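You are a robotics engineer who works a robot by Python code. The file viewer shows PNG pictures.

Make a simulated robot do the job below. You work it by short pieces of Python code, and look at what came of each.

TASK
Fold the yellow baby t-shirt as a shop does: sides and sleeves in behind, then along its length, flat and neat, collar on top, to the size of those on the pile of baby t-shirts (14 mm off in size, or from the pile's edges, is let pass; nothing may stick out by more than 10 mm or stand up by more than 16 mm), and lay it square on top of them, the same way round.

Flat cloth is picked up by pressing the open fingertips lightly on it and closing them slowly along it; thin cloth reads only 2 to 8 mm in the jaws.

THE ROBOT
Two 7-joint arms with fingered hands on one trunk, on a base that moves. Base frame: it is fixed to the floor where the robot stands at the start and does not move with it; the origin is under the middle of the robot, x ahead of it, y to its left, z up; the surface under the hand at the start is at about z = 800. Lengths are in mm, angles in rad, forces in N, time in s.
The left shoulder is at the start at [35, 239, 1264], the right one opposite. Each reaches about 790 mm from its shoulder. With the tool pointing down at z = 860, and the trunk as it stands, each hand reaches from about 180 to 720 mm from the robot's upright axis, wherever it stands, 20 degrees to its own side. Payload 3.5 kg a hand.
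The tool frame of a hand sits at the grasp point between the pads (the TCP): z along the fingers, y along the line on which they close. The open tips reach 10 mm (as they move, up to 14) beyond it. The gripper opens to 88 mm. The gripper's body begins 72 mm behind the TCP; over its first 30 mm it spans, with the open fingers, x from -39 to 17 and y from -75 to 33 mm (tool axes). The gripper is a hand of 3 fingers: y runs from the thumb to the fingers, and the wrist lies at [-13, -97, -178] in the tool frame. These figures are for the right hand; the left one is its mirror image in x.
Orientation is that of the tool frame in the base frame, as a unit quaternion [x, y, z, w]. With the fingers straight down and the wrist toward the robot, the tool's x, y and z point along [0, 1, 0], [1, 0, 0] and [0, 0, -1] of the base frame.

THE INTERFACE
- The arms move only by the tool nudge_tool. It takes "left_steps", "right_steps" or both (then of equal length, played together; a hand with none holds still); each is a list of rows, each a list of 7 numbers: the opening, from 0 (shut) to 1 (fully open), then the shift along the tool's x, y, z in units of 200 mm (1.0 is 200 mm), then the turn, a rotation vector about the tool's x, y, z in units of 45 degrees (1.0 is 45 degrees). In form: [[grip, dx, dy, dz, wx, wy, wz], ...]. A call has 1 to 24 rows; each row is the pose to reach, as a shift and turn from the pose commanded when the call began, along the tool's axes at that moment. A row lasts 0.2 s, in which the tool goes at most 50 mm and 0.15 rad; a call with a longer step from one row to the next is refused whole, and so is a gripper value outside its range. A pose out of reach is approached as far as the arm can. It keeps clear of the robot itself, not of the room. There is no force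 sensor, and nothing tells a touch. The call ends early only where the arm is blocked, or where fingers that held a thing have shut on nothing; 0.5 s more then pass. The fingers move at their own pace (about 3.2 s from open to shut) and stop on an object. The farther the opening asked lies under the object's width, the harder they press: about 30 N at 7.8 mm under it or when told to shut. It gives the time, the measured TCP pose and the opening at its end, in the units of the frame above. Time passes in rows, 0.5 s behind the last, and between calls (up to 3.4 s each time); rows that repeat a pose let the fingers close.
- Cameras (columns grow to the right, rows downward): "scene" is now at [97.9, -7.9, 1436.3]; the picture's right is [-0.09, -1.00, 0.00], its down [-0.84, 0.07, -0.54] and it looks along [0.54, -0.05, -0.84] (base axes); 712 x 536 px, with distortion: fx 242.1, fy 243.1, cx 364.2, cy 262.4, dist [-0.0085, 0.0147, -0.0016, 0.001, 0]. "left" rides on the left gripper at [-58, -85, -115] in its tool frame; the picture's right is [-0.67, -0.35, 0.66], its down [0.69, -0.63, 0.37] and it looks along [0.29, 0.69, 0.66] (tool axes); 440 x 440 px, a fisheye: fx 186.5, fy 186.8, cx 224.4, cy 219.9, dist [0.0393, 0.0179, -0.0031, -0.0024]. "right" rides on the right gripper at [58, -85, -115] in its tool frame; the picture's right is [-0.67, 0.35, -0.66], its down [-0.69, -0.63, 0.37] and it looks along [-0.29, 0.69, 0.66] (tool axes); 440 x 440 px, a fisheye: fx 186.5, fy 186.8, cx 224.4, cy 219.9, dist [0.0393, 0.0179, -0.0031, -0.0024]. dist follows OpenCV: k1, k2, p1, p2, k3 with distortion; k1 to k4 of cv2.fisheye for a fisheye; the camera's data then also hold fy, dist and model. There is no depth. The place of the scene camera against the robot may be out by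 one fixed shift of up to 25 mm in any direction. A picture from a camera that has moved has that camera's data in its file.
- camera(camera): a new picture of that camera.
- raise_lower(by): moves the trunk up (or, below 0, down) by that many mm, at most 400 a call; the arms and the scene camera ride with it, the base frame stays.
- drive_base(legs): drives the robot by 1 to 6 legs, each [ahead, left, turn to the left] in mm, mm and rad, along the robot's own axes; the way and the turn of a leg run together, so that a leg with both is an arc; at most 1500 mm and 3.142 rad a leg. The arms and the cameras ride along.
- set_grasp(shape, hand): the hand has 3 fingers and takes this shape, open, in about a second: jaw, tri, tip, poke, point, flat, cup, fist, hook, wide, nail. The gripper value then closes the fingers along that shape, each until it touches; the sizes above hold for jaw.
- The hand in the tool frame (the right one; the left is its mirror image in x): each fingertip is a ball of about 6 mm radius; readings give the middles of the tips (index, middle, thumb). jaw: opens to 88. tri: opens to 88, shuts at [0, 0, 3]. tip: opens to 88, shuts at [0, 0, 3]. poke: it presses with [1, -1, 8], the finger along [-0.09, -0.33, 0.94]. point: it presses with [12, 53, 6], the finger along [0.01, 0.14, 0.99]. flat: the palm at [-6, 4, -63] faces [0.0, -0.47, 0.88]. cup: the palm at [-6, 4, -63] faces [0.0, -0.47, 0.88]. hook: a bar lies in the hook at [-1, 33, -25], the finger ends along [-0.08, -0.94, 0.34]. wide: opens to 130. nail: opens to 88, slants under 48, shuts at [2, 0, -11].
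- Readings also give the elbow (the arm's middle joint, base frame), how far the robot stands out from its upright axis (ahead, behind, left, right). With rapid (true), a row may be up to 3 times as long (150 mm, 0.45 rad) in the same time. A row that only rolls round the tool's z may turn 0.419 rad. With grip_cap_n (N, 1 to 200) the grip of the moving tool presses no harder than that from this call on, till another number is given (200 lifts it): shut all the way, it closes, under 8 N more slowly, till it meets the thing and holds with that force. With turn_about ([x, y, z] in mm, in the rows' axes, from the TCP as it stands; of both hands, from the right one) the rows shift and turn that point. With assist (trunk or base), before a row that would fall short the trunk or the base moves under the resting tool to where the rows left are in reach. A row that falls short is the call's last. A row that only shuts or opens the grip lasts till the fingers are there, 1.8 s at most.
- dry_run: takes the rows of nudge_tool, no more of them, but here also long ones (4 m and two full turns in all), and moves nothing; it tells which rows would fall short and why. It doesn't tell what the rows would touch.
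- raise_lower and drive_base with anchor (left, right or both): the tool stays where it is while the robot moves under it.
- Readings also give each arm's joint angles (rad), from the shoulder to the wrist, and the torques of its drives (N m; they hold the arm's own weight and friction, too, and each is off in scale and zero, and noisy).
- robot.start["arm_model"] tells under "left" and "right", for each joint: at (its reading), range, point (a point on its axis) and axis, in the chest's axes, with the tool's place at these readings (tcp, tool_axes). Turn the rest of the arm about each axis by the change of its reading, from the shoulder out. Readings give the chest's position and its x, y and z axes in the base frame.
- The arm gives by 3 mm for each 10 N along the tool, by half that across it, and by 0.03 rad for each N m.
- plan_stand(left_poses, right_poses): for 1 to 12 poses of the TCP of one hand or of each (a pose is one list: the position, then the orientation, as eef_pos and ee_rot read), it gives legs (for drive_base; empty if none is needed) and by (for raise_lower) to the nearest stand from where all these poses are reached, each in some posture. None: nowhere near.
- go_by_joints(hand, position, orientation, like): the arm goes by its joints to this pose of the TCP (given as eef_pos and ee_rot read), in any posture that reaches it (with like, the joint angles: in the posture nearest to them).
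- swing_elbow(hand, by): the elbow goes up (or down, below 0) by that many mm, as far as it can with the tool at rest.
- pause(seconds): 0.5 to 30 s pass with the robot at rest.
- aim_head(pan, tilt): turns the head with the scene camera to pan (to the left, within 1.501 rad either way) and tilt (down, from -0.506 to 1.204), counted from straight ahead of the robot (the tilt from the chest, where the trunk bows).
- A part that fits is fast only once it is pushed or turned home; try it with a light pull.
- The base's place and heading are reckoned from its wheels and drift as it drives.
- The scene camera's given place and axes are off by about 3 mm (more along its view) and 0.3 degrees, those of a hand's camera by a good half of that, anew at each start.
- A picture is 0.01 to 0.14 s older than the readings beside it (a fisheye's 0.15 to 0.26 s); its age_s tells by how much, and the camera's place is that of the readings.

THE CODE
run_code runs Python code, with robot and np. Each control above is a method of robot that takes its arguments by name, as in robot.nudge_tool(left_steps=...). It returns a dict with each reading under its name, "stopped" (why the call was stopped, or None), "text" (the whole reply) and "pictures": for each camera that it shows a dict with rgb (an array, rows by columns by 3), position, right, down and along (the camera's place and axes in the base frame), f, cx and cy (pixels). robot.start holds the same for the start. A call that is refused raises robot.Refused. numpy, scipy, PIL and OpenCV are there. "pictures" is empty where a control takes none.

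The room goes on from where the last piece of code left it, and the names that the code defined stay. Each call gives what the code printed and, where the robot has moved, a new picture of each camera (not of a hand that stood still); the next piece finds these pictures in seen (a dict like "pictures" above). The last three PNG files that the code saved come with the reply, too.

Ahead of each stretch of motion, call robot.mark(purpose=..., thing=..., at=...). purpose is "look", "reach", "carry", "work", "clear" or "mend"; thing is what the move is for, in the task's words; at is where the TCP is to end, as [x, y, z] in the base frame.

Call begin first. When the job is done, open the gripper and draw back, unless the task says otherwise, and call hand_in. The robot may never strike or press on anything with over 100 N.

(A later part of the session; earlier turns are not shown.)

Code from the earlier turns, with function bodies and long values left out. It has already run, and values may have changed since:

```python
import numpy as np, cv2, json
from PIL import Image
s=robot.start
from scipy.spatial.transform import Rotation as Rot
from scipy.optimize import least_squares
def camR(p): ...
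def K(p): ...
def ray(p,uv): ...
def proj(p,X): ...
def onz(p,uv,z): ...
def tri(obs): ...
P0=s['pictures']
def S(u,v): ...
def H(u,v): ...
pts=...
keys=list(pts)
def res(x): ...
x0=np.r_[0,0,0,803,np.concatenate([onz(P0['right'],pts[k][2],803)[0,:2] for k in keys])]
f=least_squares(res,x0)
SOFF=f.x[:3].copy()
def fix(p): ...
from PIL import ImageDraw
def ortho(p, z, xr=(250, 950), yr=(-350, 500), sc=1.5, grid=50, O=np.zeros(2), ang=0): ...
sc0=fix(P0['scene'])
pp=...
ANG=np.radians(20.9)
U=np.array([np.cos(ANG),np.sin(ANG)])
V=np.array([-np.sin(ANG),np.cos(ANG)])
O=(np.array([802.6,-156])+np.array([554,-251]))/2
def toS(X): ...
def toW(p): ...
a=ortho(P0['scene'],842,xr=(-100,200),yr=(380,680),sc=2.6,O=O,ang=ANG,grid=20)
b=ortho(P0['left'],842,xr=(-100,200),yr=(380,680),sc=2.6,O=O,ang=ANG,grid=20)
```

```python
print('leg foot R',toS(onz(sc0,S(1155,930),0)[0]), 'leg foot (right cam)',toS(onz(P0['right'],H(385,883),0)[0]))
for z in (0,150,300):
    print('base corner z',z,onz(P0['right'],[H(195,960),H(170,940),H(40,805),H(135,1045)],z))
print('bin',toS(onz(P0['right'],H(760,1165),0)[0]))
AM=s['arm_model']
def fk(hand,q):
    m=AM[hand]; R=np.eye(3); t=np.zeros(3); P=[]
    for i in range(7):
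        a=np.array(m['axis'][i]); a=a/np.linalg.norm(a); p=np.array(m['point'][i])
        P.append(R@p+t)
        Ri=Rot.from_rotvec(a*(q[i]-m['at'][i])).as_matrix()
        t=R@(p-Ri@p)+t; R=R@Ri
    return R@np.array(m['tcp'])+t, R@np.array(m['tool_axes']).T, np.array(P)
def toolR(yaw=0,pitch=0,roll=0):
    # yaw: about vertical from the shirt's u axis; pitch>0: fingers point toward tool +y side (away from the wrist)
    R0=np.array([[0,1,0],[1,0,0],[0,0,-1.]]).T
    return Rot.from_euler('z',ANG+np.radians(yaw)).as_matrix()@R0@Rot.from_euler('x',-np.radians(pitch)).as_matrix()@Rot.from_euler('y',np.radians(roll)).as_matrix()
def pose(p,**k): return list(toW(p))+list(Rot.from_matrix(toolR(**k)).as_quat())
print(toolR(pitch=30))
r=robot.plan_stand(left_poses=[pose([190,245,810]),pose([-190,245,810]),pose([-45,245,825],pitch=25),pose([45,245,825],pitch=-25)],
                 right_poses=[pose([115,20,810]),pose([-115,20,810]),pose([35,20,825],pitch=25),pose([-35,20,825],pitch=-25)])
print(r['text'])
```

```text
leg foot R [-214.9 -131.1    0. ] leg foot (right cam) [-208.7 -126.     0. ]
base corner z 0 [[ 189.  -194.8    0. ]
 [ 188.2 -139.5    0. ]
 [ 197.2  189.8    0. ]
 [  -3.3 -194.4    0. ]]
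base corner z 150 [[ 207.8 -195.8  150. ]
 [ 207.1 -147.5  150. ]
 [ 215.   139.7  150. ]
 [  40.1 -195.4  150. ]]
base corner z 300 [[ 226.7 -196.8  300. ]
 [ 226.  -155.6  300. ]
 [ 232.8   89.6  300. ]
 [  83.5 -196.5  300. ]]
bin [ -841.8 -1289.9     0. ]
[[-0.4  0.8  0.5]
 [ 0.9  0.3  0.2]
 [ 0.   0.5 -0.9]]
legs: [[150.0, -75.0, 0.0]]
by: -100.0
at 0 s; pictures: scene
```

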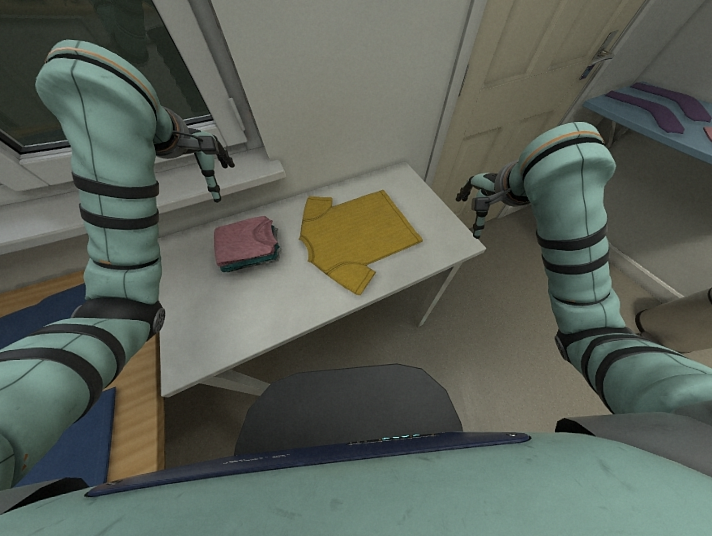

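```python
def ik(hand,pW,RW,chestp,chestR,q0=None,tries=1):
    m=AM[hand]; lo=np.array(m['range'])[:,0]+.03; hi=np.array(m['range'])[:,1]-.03
    pc=chestR.T@(np.array(pW)-chestp); Rc=chestR.T@RW
    q0=np.array(m['at']) if q0 is None else np.array(q0)
    def r(q):
        p,R,_=fk(hand,q); return np.r_[p-pc,200*Rot.from_matrix(R@Rc.T).as_rotvec(),0.5*(q-q0)]
    f=least_squares(r,np.clip(q0,lo+1e-3,hi-1e-3),bounds=(lo,hi))
    return f.x,np.linalg.norm(f.fun[:6])
cR0=np.array(s['chest axes']).T; cp0=np.array(s['chest position'])
def stand(u,v,dz,yaw=0):
    Rz=Rot.from_euler('z',ANG+np.radians(yaw)).as_matrix()
    return np.r_[toW([u,v]),0]+Rz@(cp0+[0,0,dz]),Rz@cR0
np.set_printoptions(precision=2)
for st in [(-520,150,-60),(-520,150,-120)]:
    cp,cR=stand(*st); print('stand',st)
    for hand,p,k in [('left',[190,245,810],{}),('left',[190,245,810],dict(pitch=15)),('left',[-45,245,825],dict(pitch=30)),('left',[-190,245,810],{}),('left',[-190,245,810],dict(pitch=-20)),('left',[45,245,825],dict(pitch=-30)),('left',[45,245,825],dict(pitch=-45)),
        ('right',[115,20,810],{}),('right',[35,20,820],dict(pitch=30)),('right',[-115,20,810],{}),('right',[-35,20,820],dict(pitch=-30)),('right',[-35,20,820],dict(pitch=-45)),
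        ('left',[55,320,810],dict(yaw=-90)),('left',[55,30,830],dict(yaw=-90,pitch=-30)),('right',[-55,320,810],dict(yaw=90)),('right',[-55,30,830],dict(yaw=90,pitch=30)),
        ('left',[-55,320,810],dict(yaw=-90)),('left',[-55,30,830],dict(yaw=-90,pitch=-30)),('right',[55,320,810],dict(yaw=90)),('right',[55,30,830],dict(yaw=90,pitch=30))]:
        q,e=ik(hand,toW(p),toolR(**k),cp,cR); P=fk(hand,q)[2]
        print(hand,p,k,'err %.1f'%e,q,'elbow',toS(cR@P[3]+cp).round(),'w',toS(cR@P[5]+cp).round())
```

```text
stand (-520, 150, -60)
left [190, 245, 810] {} err 32.4 [ 1.28  0.1  -1.48  0.2   1.38 -0.59  0.77] elbow [-205.  325. 1099.] w [ 54. 267. 990.]
left [190, 245, 810] {'pitch': 15} err 11.2 [ 1.22  0.07 -1.44  0.2   0.79 -0.41  1.17] elbow [-213.  322. 1082.] w [ 39. 261. 959.]
left [-45, 245, 825] {'pitch': 30} err 0.0 [ 0.51  0.56 -1.1   1.82 -0.09 -1.42  1.88] elbow [-340.  515.  970.] w [-218.  258.  931.]
left [-190, 245, 810] {} err 0.0 [ 0.22  0.48 -0.9   2.17  0.48 -1.88  1.65] elbow [-420.  506.  931.] w [-287.  258.  988.]
left [-190, 245, 810] {'pitch': -20} err 0.0 [ 0.25  0.28 -0.63  2.03  0.96 -2.24  1.58] elbow [-408.  454.  917.] w [-220.  258. 1010.]
left [45, 245, 825] {'pitch': -30} err 0.0 [ 1.06  0.11 -0.4   0.64  0.99 -1.7   0.93] elbow [-217.  357. 1064.] w [  50.  258. 1027.]
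left [45, 245, 825] {'pitch': -45} err 25.2 [ 1.33  0.11 -1.35  0.2   2.03 -1.54  0.78] elbow [-198.  324. 1119.] w [  68.  265. 1029.]
right [115, 20, 810] {} err 0.0 [ 0.89  0.25 -0.58  0.89  0.62 -1.13  0.91] elbow [-241. -110. 1025.] w [ 18.   7. 988.]
right [35, 20, 820] {'pitch': 30} err 0.0 [ 0.52  0.5  -0.88  1.57 -0.14 -1.07  1.63] elbow [-331. -201.  969.] w [-138.    7.  926.]
right [-115, 20, 810] {} err 0.0 [ 0.28  0.47 -0.68  2.    0.55 -1.7   1.38] elbow [-400. -204.  936.] w [-212.    7.  988.]
right [-35, 20, 820] {'pitch': -30} err 0.0 [ 0.69  0.23 -0.38  1.32  1.12 -2.1   1.22] elbow [-284. -121.  981.] w [ -30.    7. 1022.]
right [-35, 20, 820] {'pitch': -45} err 0.0 [ 0.86  0.15 -0.3   0.95  1.26 -2.24  1.2 ] elbow [-248.  -90. 1015.] w [  22.    7. 1014.]
left [55, 320, 810] {'yaw': -90} err 1.4 [ 1.13  0.25  0.02  0.2   1.41 -1.61 -1.29] elbow [-200.  402. 1096.] w [ 66. 417. 988.]
left [55, 30, 830] {'yaw': -90, 'pitch': -30} err 64.5 [ 1.45 -0.22 -1.47  0.2   2.   -1.15 -0.61] elbow [-236.  226. 1128.] w [  -7.   74. 1044.]
right [-55, 320, 810] {'yaw': 90} err 0.0 [ 1.03 -0.28 -0.39  0.54  1.18 -1.26 -0.7 ] elbow [-262.   49. 1050.] w [-42. 223. 988.]
right [-55, 30, 830] {'yaw': 90, 'pitch': 30} err 0.0 [ 0.56 -0.02  0.45  1.17  1.81 -2.28 -0.79] elbow [-322.  -80.  950.] w [ -42. -143.  936.]
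left [-55, 320, 810] {'yaw': -90} err 0.0 [ 0.51  0.14  0.1   1.34  1.54 -2.17 -0.65] elbow [-327.  420.  948.] w [-42. 417. 988.]
left [-55, 30, 830] {'yaw': -90, 'pitch': -30} err 3.3 [ 1.38 -0.35 -0.9   0.2   1.47 -1.44 -0.41] elbow [-256.  202. 1122.] w [ -46.   28. 1033.]
right [55, 320, 810] {'yaw': 90} err 59.0 [ 1.34 -0.19 -1.48  0.2   2.44 -0.83 -1.08] elbow [-235.   57. 1104.] w [ -5. 193. 999.]
right [55, 30, 830] {'yaw': 90, 'pitch': 30} err 17.8 [ 1.06  0.31 -0.5   0.19  2.46 -1.65 -1.46] elbow [-211. -114. 1075.] w [  45. -139.  946.]
stand (-520, 150, -120)
left [190, 245, 810] {} err 15.5 [ 1.37  0.12 -1.38  0.2   1.45 -0.75  0.72] elbow [-195.  322. 1069.] w [ 74. 262. 987.]
left [190, 245, 810] {'pitch': 15} err 0.0 [ 1.12  0.17 -0.7   0.58  0.41 -0.78  1.  ] elbow [-209.  365. 1017.] w [ 50. 258. 957.]
left [-45, 245, 825] {'pitch': 30} err 0.0 [ 0.51  0.57 -0.98  1.99  0.06 -1.54  1.75] elbow [-338.  518.  914.] w [-218.  258.  931.]
left [-190, 245, 810] {} err 0.0 [ 0.25  0.42 -0.8   2.32  0.69 -2.18  1.7 ] elbow [-408.  488.  867.] w [-287.  258.  988.]
left [-190, 245, 810] {'pitch': -20} err 0.0 [ 0.26  0.13 -0.5   2.15  1.23 -2.71  1.77] elbow [-404.  412.  852.] w [-220.  258. 1010.]
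left [45, 245, 825] {'pitch': -30} err 0.0 [ 1.06  0.14 -0.32  0.84  1.08 -1.99  1.09] elbow [-215.  367. 1006.] w [  50.  258. 1027.]
left [45, 245, 825] {'pitch': -45} err 13.8 [ 1.42  0.13 -1.22  0.2   2.02 -1.73  0.85] elbow [-190.  322. 1088.] w [  84.  262. 1024.]
right [115, 20, 810] {} err 0.0 [ 0.9   0.29 -0.51  1.08  0.7  -1.36  0.97] elbow [-238. -123.  972.] w [ 18.   7. 988.]
right [35, 20, 820] {'pitch': 30} err 0.0 [ 0.53  0.52 -0.77  1.74  0.04 -1.21  1.49] elbow [-328. -207.  914.] w [-138.    7.  926.]
right [-115, 20, 810] {} err 0.0 [ 0.32  0.44 -0.6   2.14  0.73 -1.97  1.44] elbow [-383. -196.  879.] w [-212.    7.  988.]
right [-35, 20, 820] {'pitch': -30} err 0.0 [ 0.73  0.22 -0.31  1.43  1.31 -2.4   1.41] elbow [-272. -118.  931.] w [ -30.    7. 1022.]
right [-35, 20, 820] {'pitch': -45} err 0.0 [ 0.88  0.17 -0.24  1.1   1.51 -2.59  1.48] elbow [-242.  -93.  963.] w [  22.    7. 1014.]
left [55, 320, 810] {'yaw': -90} err 0.0 [ 0.99  0.24  0.1   0.68  1.48 -1.97 -0.88] elbow [-219.  415.  999.] w [ 68. 417. 988.]
left [55, 30, 830] {'yaw': -90, 'pitch': -30} err 53.6 [ 1.55 -0.21 -1.46  0.2   2.1  -1.29 -0.56] elbow [-230.  221. 1097.] w [   5.   66. 1039.]
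right [-55, 320, 810] {'yaw': 90} err 0.0 [ 1.   -0.24 -0.41  0.82  1.21 -1.49 -0.45] elbow [-260.   35.  983.] w [-42. 223. 988.]
right [-55, 30, 830] {'yaw': 90, 'pitch': 30} err 0.0 [ 0.59 -0.07  0.5   1.36  1.97 -2.53 -0.45] elbow [-316.  -64.  895.] w [ -42. -143.  936.]
left [-55, 320, 810] {'yaw': -90} err 0.0 [ 0.57  0.07  0.22  1.48  1.71 -2.54 -0.34] elbow [-314.  399.  895.] w [-42. 417. 988.]
left [-55, 30, 830] {'yaw': -90, 'pitch': -30} err 0.0 [ 1.26 -0.3  -0.48  0.58  1.16 -1.86 -0.15] elbow [-246.  228. 1043.] w [ -42.   25. 1032.]
right [55, 320, 810] {'yaw': 90} err 44.0 [ 1.45 -0.17 -1.45  0.2   2.49 -0.97 -0.98] elbow [-226.   61. 1072.] w [ 12. 199. 992.]
right [55, 30, 830] {'yaw': 90, 'pitch': 30} err 0.6 [ 1.13  0.26  0.38  0.21  1.71 -1.9  -1.25] elbow [-200. -115. 1039.] w [  67. -143.  936.]
at 0 s; pictures: none, as the robot has not moved
```

```python
robot.mark(purpose="reach",thing="yellow baby t-shirt",at=[float(x) for x in toW([185,245,810])])
r=robot.raise_lower(by=-110)
print(r['text'])
```

```text
time_s: 1.9
left_eef_pos: [504.6, 219.5, 1000.1]
left_ee_rot: [0.707, 0.707, 0.0, 0.0]
left_opening: 87.8
left_shape: jaw
left_fingertips: [[-5.1, 49.7, 1.9], [8.5, 49.4, 2.7], [0.3, -49.8, 0.6]]
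left_joint angles: [0.974, 1.075, -0.543, 2.121, 1.55, -1.963, 1.639]
left_joint torques: [9.7, 6.23, 7.17, 1.52, -0.25, 0.11, -0.03]
left_elbow: [262.0, 460.0, 1080.0]
right_eef_pos: [419.1, -260.2, 951.3]
right_ee_rot: [0.707, 0.707, -0.001, -0.001]
right_opening: 87.8
right_shape: jaw
right_fingertips: [[4.5, 49.2, 1.6], [-8.8, 49.9, 2.7], [-0.3, -49.5, 1.0]]
right_joint angles: [0.595, 1.312, -0.41, 2.428, 1.415, -1.752, 1.646]
right_joint torques: [6.65, 7.12, 3.7, 0.3, -0.4, 0.03, -0.02]
right_elbow: [173.0, -515.0, 1084.0]
trunk travel left (down, up): [-226.0, 229.0]
robot x, y, heading: [-1.1, 1.9, 0.003]
stands out: [570.0, 230.0, 530.0, 580.0]
chest position: [14.3, -0.2, 1148.9]
chest axes: [[0.99, 0.0, -0.1408], [0.0, 1.0, 0.0002], [0.1408, -0.0002, 0.99]]
head pan, tilt: [-0.087, 0.962]
at 2 s; pictures: scene, right, left
```

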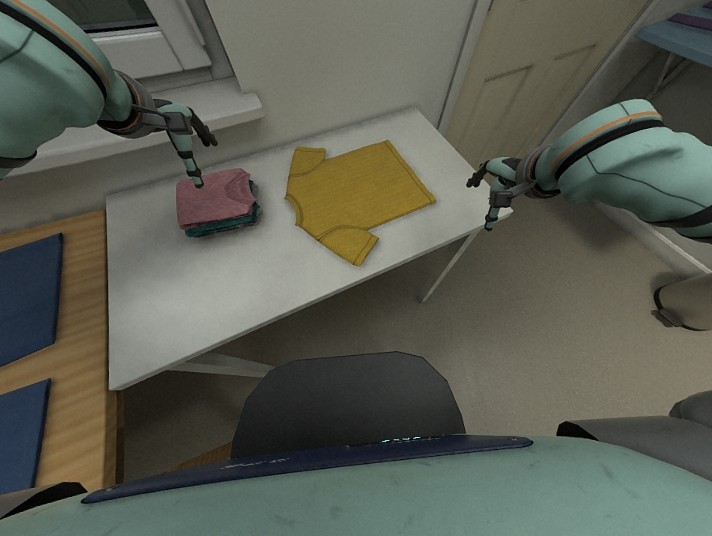

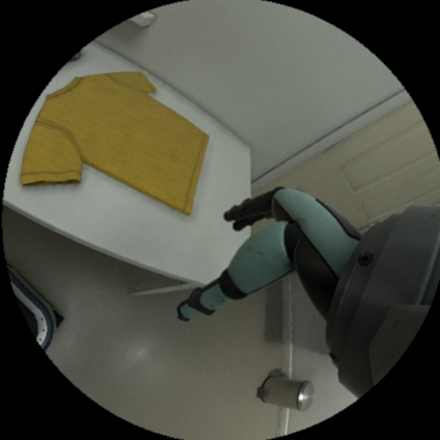

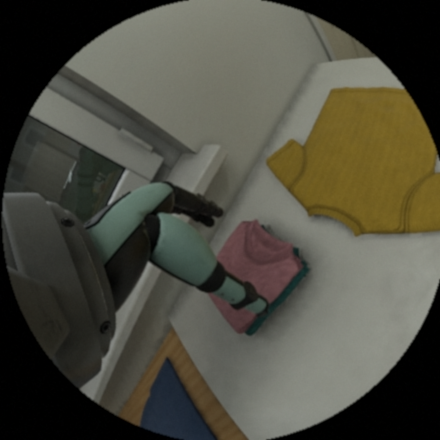

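```python
P1=dict(seen); R1=r
sc1=fix(P1['scene']); print(sc1['position'])
for z in (1100,1000,900,800,750):
    print(z,onz(sc1,[(395,351),(277,367),(447,385)],z)[:,:2].ravel(), onz(sc0,[(408,364),(288,373),(447,388)],z+110)[:,:2].ravel())
cR1=np.array(r['chest axes']).T; cp1=np.array(r['chest position'])
def stand(u,v,yaw=0):
    Rz=Rot.from_euler('z',ANG+np.radians(yaw)).as_matrix()
    return np.r_[toW([u,v]),0]+Rz@cp1,Rz@cR1
for st in [(-500,160)]:
    cp,cR=stand(*st); print('stand',st)
    for hand,p,k in [('left',[190,245,810],{}),('left',[-45,245,825],dict(pitch=30)),('left',[-190,245,810],{}),('left',[-190,245,810],dict(pitch=-20)),('left',[45,245,825],dict(pitch=-30)),('left',[45,245,825],dict(pitch=-45)),
        ('right',[115,20,810],{}),('right',[35,20,820],dict(pitch=30)),('right',[-115,20,810],{}),('right',[-35,20,820],dict(pitch=-30)),('right',[-35,20,820],dict(pitch=-45)),
        ('left',[55,320,810],dict(yaw=-90)),('left',[55,30,830],dict(yaw=-90,pitch=-30)),('right',[-55,320,810],dict(yaw=90)),('right',[-55,30,830],dict(yaw=90,pitch=30)),
        ('left',[-55,320,810],dict(yaw=-90)),('left',[-55,30,830],dict(yaw=-90,pitch=-30)),('right',[55,320,810],dict(yaw=90)),('right',[55,30,830],dict(yaw=90,pitch=30))]:
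        q,e=ik(hand,toW(p),toolR(**k),cp,cR); P=fk(hand,q)[2]
        print(hand,p,k,'err %.1f'%e,q,'elbow',toS(cR@P[3]+cp).round(),'w',toS(cR@P[5]+cp).round())
ortho(P1['scene'],802,xr=(-280,300),yr=(-180,800),sc=1.6,O=O,ang=ANG).save('a.png')
ortho(P1['right'],802,xr=(-280,300),yr=(-180,800),sc=1.6,O=O,ang=ANG).save('b.png')
ortho(P1['left'],802,xr=(-280,300),yr=(-180,800),sc=1.6,O=O,ang=ANG).save('c.png')
```

```text
[ 141.82  -21.73 1295.05]
1100 [162.81 -49.55 159.09  39.26 136.57 -83.69] [128.08 -61.02 129.69  35.25 108.36 -87.79]
1000 [ 173.57  -63.82  167.94   70.53  133.87 -115.45] [ 143.86  -79.78  146.24   62.58  114.7  -119.36]
900 [ 184.33  -78.08  176.79  101.8   131.18 -147.22] [ 159.63  -98.54  162.78   89.9   121.04 -150.92]
800 [ 195.09  -92.35  185.65  133.07  128.48 -178.98] [ 175.41 -117.29  179.32  117.22  127.37 -182.49]
750 [ 200.47  -99.48  190.07  148.7   127.13 -194.86] [ 183.29 -126.67  187.6   130.88  130.54 -198.27]
stand (-500, 160)
left [190, 245, 810] {} err 0.0 [ 1.15  0.2  -0.55  0.77  0.65 -1.21  0.95] elbow [-165.  383. 1008.] w [ 93. 258. 988.]
left [-45, 245, 825] {'pitch': 30} err 0.0 [ 0.55  0.59 -1.06  2.11  0.03 -1.7   1.85] elbow [-302.  532.  910.] w [-218.  258.  931.]
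left [-190, 245, 810] {} err 0.0 [ 0.27  0.42 -0.91  2.41  0.61 -2.27  1.81] elbow [-385.  498.  865.] w [-287.  258.  988.]
left [-190, 245, 810] {'pitch': -20} err 0.0 [ 0.19  0.06 -0.55  2.28  1.12 -2.79  1.78] elbow [-407.  400.  845.] w [-220.  258. 1010.]
left [45, 245, 825] {'pitch': -30} err 0.0 [ 0.96  0.14 -0.3   1.21  1.16 -2.25  1.32] elbow [-197.  388.  960.] w [  50.  258. 1027.]
left [45, 245, 825] {'pitch': -45} err 0.0 [ 1.16  0.09 -0.21  0.77  1.27 -2.31  1.26] elbow [-166.  359. 1009.] w [ 102.  258. 1019.]
right [115, 20, 810] {} err 0.0 [ 0.82  0.37 -0.47  1.4   0.71 -1.53  1.07] elbow [-223. -142.  941.] w [ 18.   7. 988.]
right [35, 20, 820] {'pitch': 30} err 0.0 [ 0.5   0.6  -0.77  1.93  0.01 -1.29  1.54] elbow [-313. -220.  910.] w [-138.    7.  926.]
right [-115, 20, 810] {} err 0.0 [ 0.28  0.49 -0.6   2.3   0.69 -2.01  1.49] elbow [-374. -202.  877.] w [-212.    7.  988.]
right [-35, 20, 820] {'pitch': -30} err 0.0 [ 0.68  0.28 -0.31  1.69  1.46 -2.58  1.61] elbow [-256. -128.  909.] w [ -30.    7. 1022.]
right [-35, 20, 820] {'pitch': -45} err 0.0 [ 0.85  0.38 -0.45  1.42  1.84 -2.63  1.75] elbow [-214. -143.  951.] w [  22.    7. 1014.]
left [55, 320, 810] {'yaw': -90} err 0.0 [ 0.85  0.19  0.15  1.13  1.56 -2.2  -0.61] elbow [-216.  423.  940.] w [ 68. 417. 988.]
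left [55, 30, 830] {'yaw': -90, 'pitch': -30} err 28.7 [ 1.64 -0.24 -1.4   0.2   2.06 -1.39 -0.46] elbow [-189.  217. 1098.] w [  35.   49. 1037.]
right [-55, 320, 810] {'yaw': 90} err 0.0 [ 0.89 -0.16 -0.51  1.19  1.2  -1.62 -0.25] elbow [-239.   20.  938.] w [-42. 223. 988.]
right [-55, 30, 830] {'yaw': 90, 'pitch': 30} err 0.0 [ 0.54 -0.1   0.51  1.59  2.18 -2.73 -0.23] elbow [-307.  -48.  875.] w [ -42. -143.  936.]
left [-55, 320, 810] {'yaw': -90} err 0.0 [ 0.53 -0.01  0.25  1.72  1.86 -2.78 -0.12] elbow [-305.  387.  875.] w [-42. 417. 988.]
left [-55, 30, 830] {'yaw': -90, 'pitch': -30} err 0.0 [ 1.16 -0.26 -0.57  0.93  1.21 -2.07  0.11] elbow [-214.  253.  998.] w [ -42.   25. 1032.]
right [55, 320, 810] {'yaw': 90} err 9.1 [ 1.5  -0.17 -1.13  0.2   2.17 -1.11 -0.89] elbow [-179.   75. 1072.] w [ 56. 218. 989.]
right [55, 30, 830] {'yaw': 90, 'pitch': 30} err 0.0 [ 0.87  0.11  0.48  0.96  1.83 -2.25 -0.76] elbow [-214.  -88.  940.] w [  68. -143.  936.]
at 2 s; pictures: a.png, b.png, c.png
```

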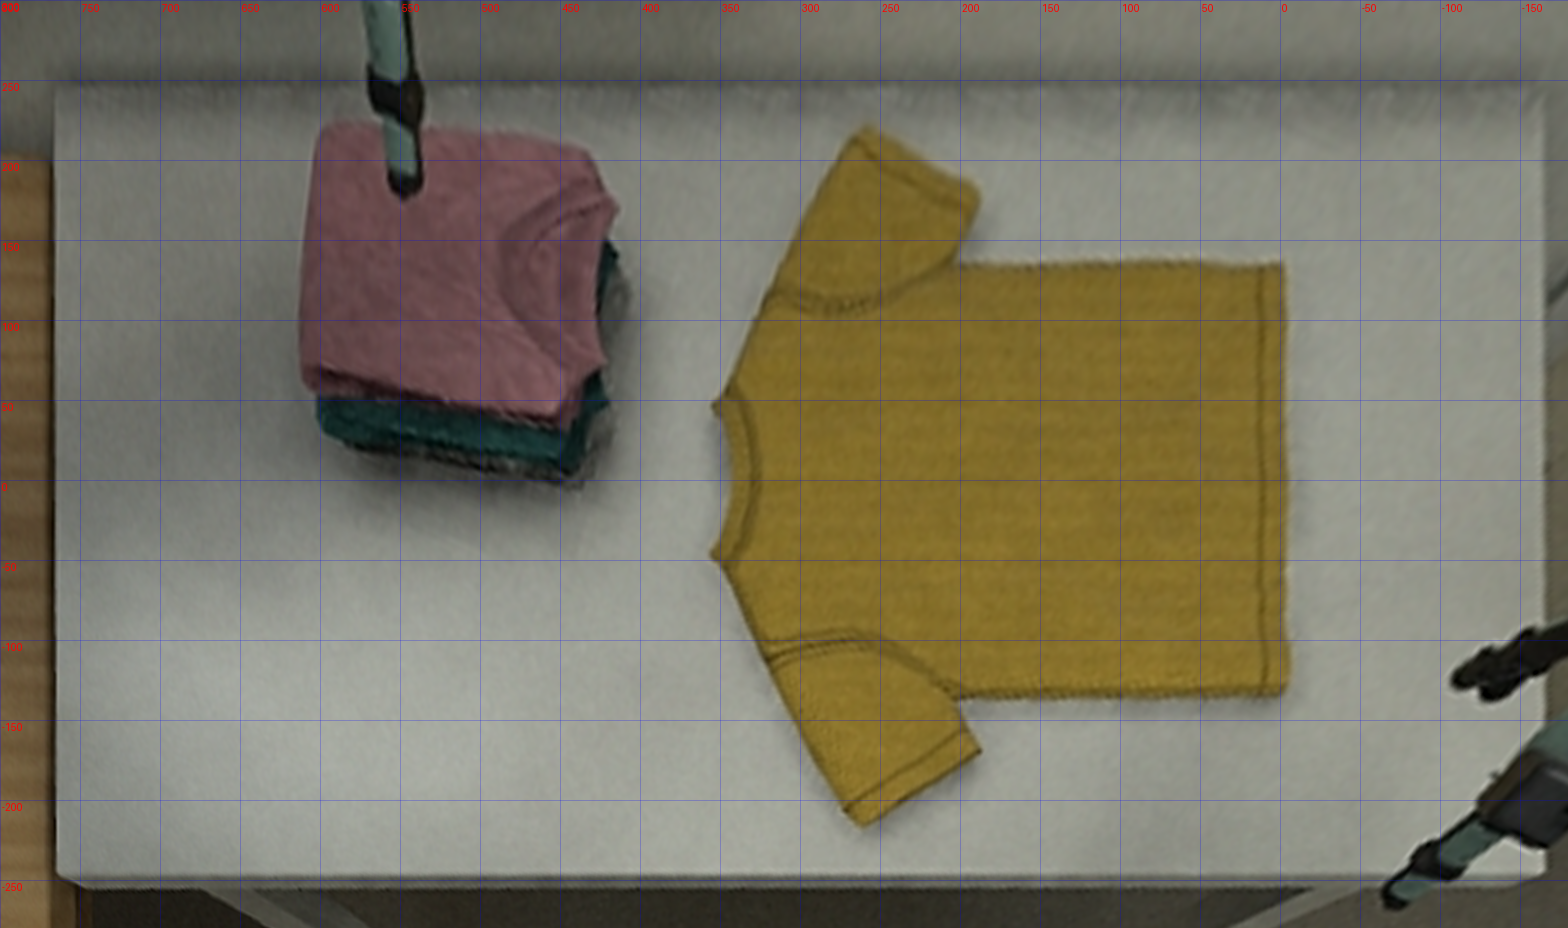

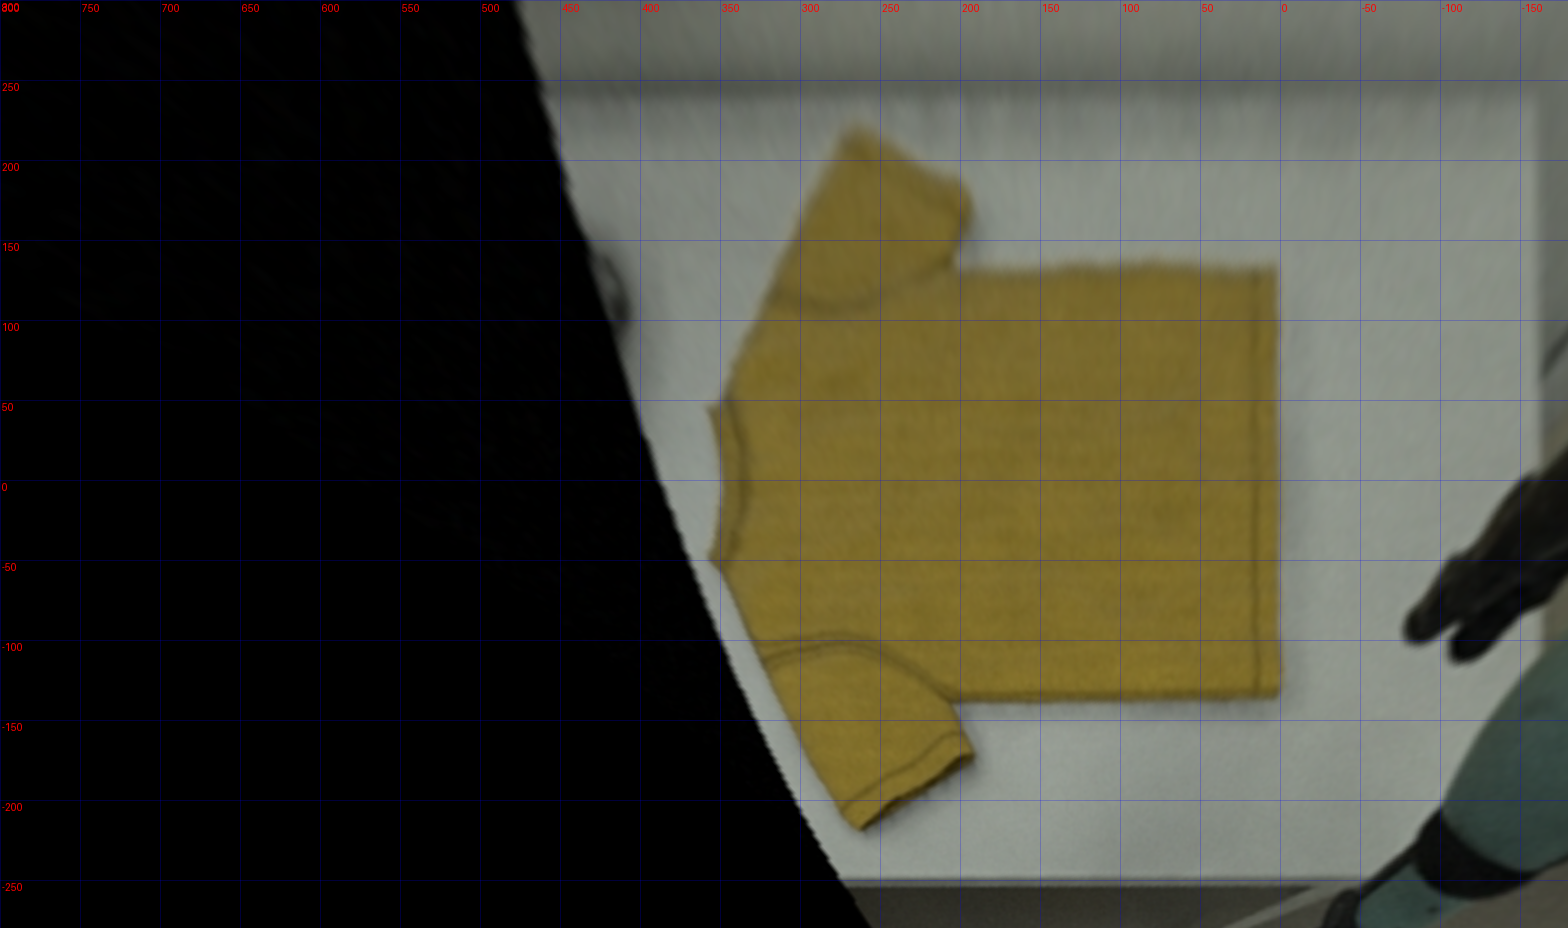

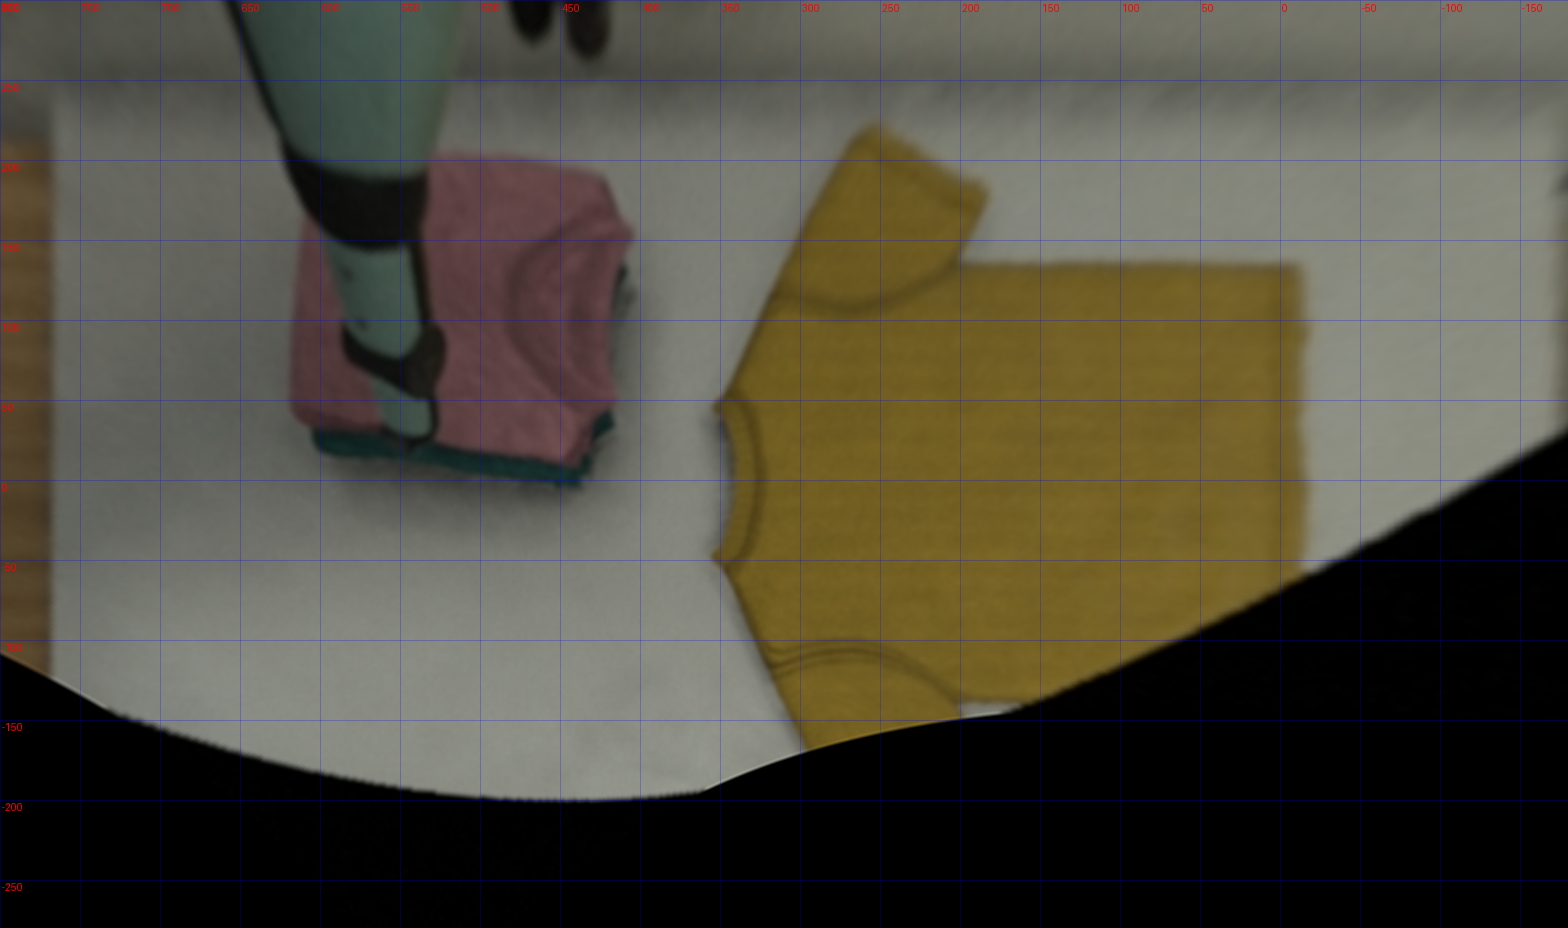

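```python
def leg_to(r,xy,h):
    x,y,th=r['robot x, y, heading']; d=np.array(xy)-[x,y]; dt=h-th
    c,s_=np.cos(th),np.sin(th); b=np.array([c*d[0]+s_*d[1],-s_*d[0]+c*d[1]])
    if abs(dt)<1e-4: return [float(b[0]),float(b[1]),0.]
    A=np.array([[np.sin(dt),-(1-np.cos(dt))],[1-np.cos(dt),np.sin(dt)]])/dt
    a=np.linalg.solve(A,b); return [float(a[0]),float(a[1]),float(dt)]
lg=leg_to(r,toW([-495,160]),ANG); print(lg)
r=robot.drive_base(legs=[lg]); print(r['text']); print(toS(r['robot x, y, heading'][:2]))
```

```text
[115.30732610548027, -259.24032486578454, 0.3617738136668148]
time_s: 4.3
left_eef_pos: [560.1, 141.6, 998.4]
left_ee_rot: [0.569, 0.823, -0.001, -0.001]
left_opening: 87.8
left_shape: jaw
left_fingertips: [[-5.1, 49.7, 1.9], [8.5, 49.4, 2.7], [0.3, -49.8, 0.6]]
left_joint angles: [0.97, 1.072, -0.541, 2.115, 1.548, -1.962, 1.634]
left_joint torques: [10.16, 7.08, 7.11, 2.0, -0.09, -0.07, 0.01]
left_elbow: [245.0, 281.0, 1079.0]
right_eef_pos: [649.4, -337.5, 949.0]
right_ee_rot: [0.569, 0.823, -0.002, -0.003]
right_opening: 87.8
right_shape: jaw
right_fingertips: [[4.5, 49.2, 1.6], [-8.8, 49.9, 2.7], [-0.3, -49.5, 1.0]]
right_joint angles: [0.595, 1.307, -0.412, 2.423, 1.414, -1.751, 1.641]
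right_joint torques: [6.72, 7.82, 4.29, 0.52, -0.27, -0.01, 0.02]
right_elbow: [506.0, -662.0, 1083.0]
trunk travel left (down, up): [-226.0, 229.0]
robot x, y, heading: [165.6, -243.8, 0.366]
stands out: [570.0, 230.0, 530.0, 580.0]
chest position: [178.6, -237.6, 1148.8]
chest axes: [[0.926, 0.3496, -0.1423], [-0.3531, 0.9356, 0.0013], [0.1336, 0.0491, 0.9898]]
head pan, tilt: [-0.087, 0.962]
[-493.34  145.25]
at 4 s; pictures: scene, right, left
```

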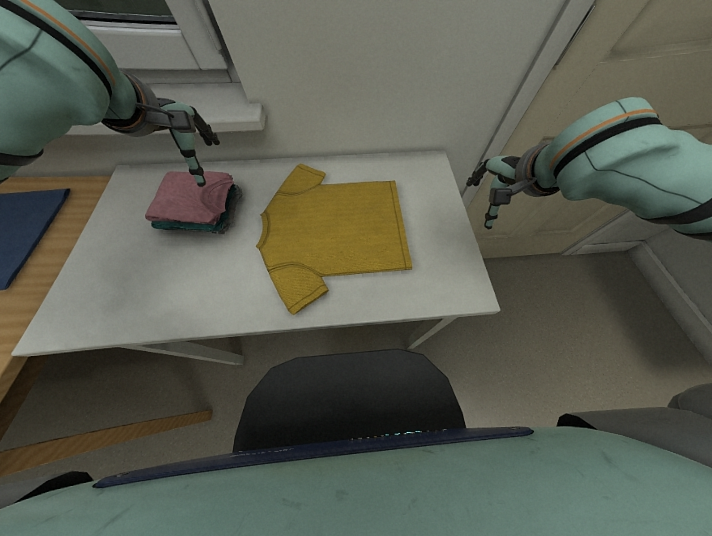

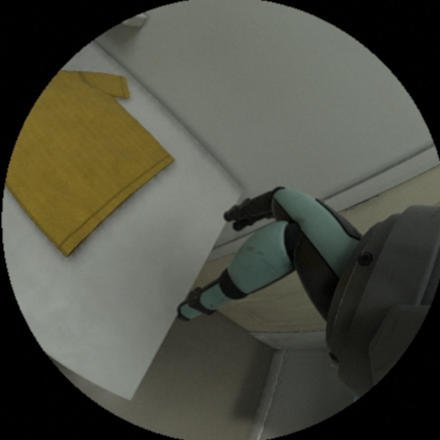

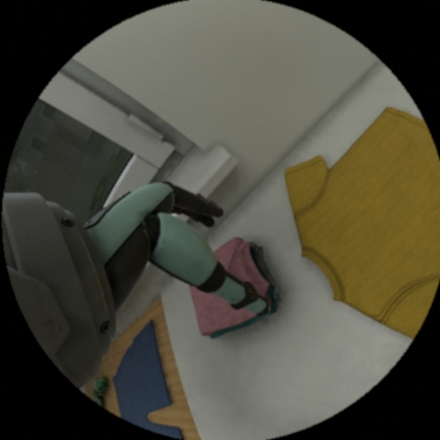

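```python
P2=dict(seen); R2=r
from skimage import measure
```

```text
Traceback (most recent call last):
  File "code10", line 3, in <module>
    from skimage import measure
ModuleNotFoundError: No module named 'skimage'
at 4 s; pictures: none, as the robot has not moved
```

```python
def yell(rgb):
    f=rgb.astype(np.float32); return (f[...,0]+f[...,1])/2-f[...,2]
def contour(p,up=4):
    y=yell(p['rgb']); f=p['rgb'].astype(np.float32)
    y=cv2.GaussianBlur(y,(0,0),0.6)
    core=(y>55)&(f[...,0]>f[...,1])&(f[...,1]>0.72*f[...,0])
    n,lab,st,_=cv2.connectedComponentsWithStats(core.astype(np.uint8))
    # the shirt: nearest big blob to its known middle
    c=proj(fix(p),[toW([0,150,803])])[0]; 
    best=max(range(1,n),key=lambda i:st[i,4]*(np.median(y[lab==i])-40))
    m=lab==best; lev=np.median(y[m]); 
    reg=cv2.dilate(m.astype(np.uint8),np.ones((7,7)))
    Y=cv2.resize(y*reg,None,fx=up,fy=up,interpolation=cv2.INTER_CUBIC)
    cs,_=cv2.findContours((Y>(lev*0.92+5)/2).astype(np.uint8),cv2.RETR_EXTERNAL,cv2.CHAIN_APPROX_NONE)
    c=max(cs,key=len)[:,0].astype(float); c=(c+.5)/up-.5
    if p['model']=='fisheye':
        ok=(np.hypot(c[:,0]-p['cx'],c[:,1]-p['cy'])<210)&(c[:,0]<434)&(c[:,0]>5)
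        c=c[ok]
    return c[::6]
views=[(i,c,P[c],contour(P[c])) for i,P in enumerate([P0,P1,P2]) for c in ('scene','left','right')]
poly0=np.array([[133,0],[134,70],[134,140],[133.8,203],[155,195],[176,188],[198,226],[219,263],[165,293],[110,320],[55,345],[46,354],[25,346],[0,343],[-25,346],[-48,354],[-56,345],[-110,320],[-165,293],[-218,262],[-195,225],[-172,188],[-155,195],[-137,202],[-135,140],[-134,70],[-133,0],[-66,-1],[0,-1],[66,-1]],float)
def segd(Q,poly):
    A=poly; B=np.roll(poly,-1,0); D=B-A; L=(D*D).sum(1)
    t=np.clip(((Q[:,None]-A)*D).sum(2)/L,0,1); E=Q[:,None]-(A+t[...,None]*D)
    d=np.linalg.norm(E,axis=2); j=d.argmin(1); 
    sg=np.sign(D[j,0]*E[np.arange(len(Q)),j,1]-D[j,1]*E[np.arange(len(Q)),j,0])
    return d[np.arange(len(Q)),j]*sg,j
def corr(p,c,cal,head):
    q=dict(p); R=camR(p)
    x=cal[c]; R2_=Rot.from_rotvec(x[3:6]).as_matrix()@R
    q['position']=p['position']+R.T@x[:3]
    if c=='scene': q['position']=q['position']+Rot.from_euler('z',head).apply(cal['off'])
    q['right'],q['down'],q['along']=R2_; return q
def unpack(x):
    cal={'scene':x[0:6],'left':x[6:12],'right':x[12:18],'off':x[18:21]}
    return cal,x[21],x[22],x[23:26],poly0+x[26:].reshape(-1,2)
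def W2S(X): return np.c_[(X[:,:2]-O)@U,(X[:,:2]-O)@V]
def S2W(Q,z): return np.c_[O+Q[:,:1]*U+Q[:,1:2]*V,np.broadcast_to(z,len(Q))]
def resid(x):
    cal,z,th,dr,poly=unpack(x); out=[]
    for i,c,p,cont in views:
        q=corr(p,c,cal,0.366 if i==2 else 0.003)
        pl=poly
        if i<2:
            cs,sn=np.cos(dr[2]),np.sin(dr[2]); pl=(poly-[0,170])@np.array([[cs,sn],[-sn,cs]])+[0,170]+dr[:2]
        # densify
        A=pl;B=np.roll(pl,-1,0); D=B-A; nrm=np.c_[D[:,1],-D[:,0]]
        cam=W2S(q['position'][None])[0]
        facing=((cam-(A+B)/2)*nrm).sum(1)>0
        ze=z+np.where(facing,-th/2,th/2)
        t=np.array([0.02,0.5,0.98])
        Q=(A[:,None]+t[None,:,None]*D[:,None]).reshape(-1,2)
        uv=proj(q,S2W(Q,np.repeat(ze,3)))
        d,_=segd(cont,uv); out.append(d*0.5)
    for c in ('scene','left','right'):
        k=1 if c=='scene' else .6
        out.append(cal[c][:3]/(2.0*k)); out.append(cal[c][3:]/(0.004*k))
    out.append(cal['off']/20); out.append(x[26:]/4); out.append([(th-3)/2]); out.append(dr/[10,10,.02])
    return np.concatenate(out)
x0=np.zeros(26+poly0.size); x0[18:21]=SOFF; x0[21]=802; x0[22]=3
fit=least_squares(resid,x0,loss='soft_l1',f_scale=0.4,x_scale=np.r_[[1,1,1,.003,.003,.003]*3,1,1,1,1,1,1,1,.003,np.ones(poly0.size)],max_nfev=25)
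CAL,z,th,dr,poly=unpack(fit.x)
np.set_printoptions(precision=4)
print(CAL,z,th,dr,np.median(np.abs(fit.fun))*2); np.set_printoptions(precision=1); print(poly)
```

```text
{'scene': array([ 0.0759,  0.1119,  0.8811, -0.    ,  0.0016,  0.0061]), 'left': array([-1.3639,  4.513 ,  1.1513,  0.0177, -0.0014, -0.003 ]), 'right': array([-0.3791, -0.4983, -0.7953, -0.003 ,  0.0117, -0.0008]), 'off': array([ -7.3036,  -8.1971, -20.427 ])} 799.7269455744142 2.842075770321231 [-1.4634 11.2152  0.005 ] 0.2867971405350617
[[ 130.    -2. ]
 [ 133.4   70.1]
 [ 131.9  140.1]
 [ 132.2  204.4]
 [ 155.1  195. ]
 [ 176.   187.4]
 [ 197.8  226. ]
 [ 218.9  261.2]
 [ 165.5  293.9]
 [ 109.6  319.5]
 [  51.5  344.6]
 [  46.3  349.7]
 [  25.3  340.8]
 [   0.1  339. ]
 [ -26.2  341.2]
 [ -48.5  352.4]
 [ -51.3  345.8]
 [-110.2  320.4]
 [-165.1  294.1]
 [-217.2  262.2]
 [-194.3  225.4]
 [-168.7  186.7]
 [-154.4  193.6]
 [-134.2  202.1]
 [-134.2  140. ]
 [-133.9   70. ]
 [-132.9   -4.3]
 [ -66.    -3.8]
 [  -0.    -3.6]
 [  66.    -2.9]]
at 4 s; pictures: none, as the robot has not moved
```

```python
def snap(cams=('scene','left','right')):
    return {c:robot.camera(camera=c)['pictures'][c] for c in cams}
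P3=snap()
for c in P3: print(c,P3[c]['position'],P2[c]['position'],np.abs(P3[c]['rgb'].astype(float)-P2[c]['rgb']).mean())
HEAD=0.366
def cc(P,c): return corr(P[c],c,CAL,HEAD)
def fix(p): return p
def top(P,c,z=802,xr=(-260,260),yr=(-60,640),sc=2,grid=50): return ortho(cc(P,c),z,xr=xr,yr=yr,sc=sc,O=O,ang=ANG,grid=grid)
top(P3,'scene',801).save('a.png'); top(P3,'left',801).save('b.png'); top(P3,'right',801).save('c.png')
```

```text
scene [ 303.5 -198.7 1312.2] [ 303.5 -198.7 1312.2] 1.5902492453463022
left [ 501.3   57.3 1114.2] [ 501.3   57.3 1114.2] 0.9125998622589532
right [ 550.8 -313.6 1064.2] [ 550.8 -313.6 1064.2] 2.423150826446281
at 4 s; pictures: a.png, b.png, c.png
```

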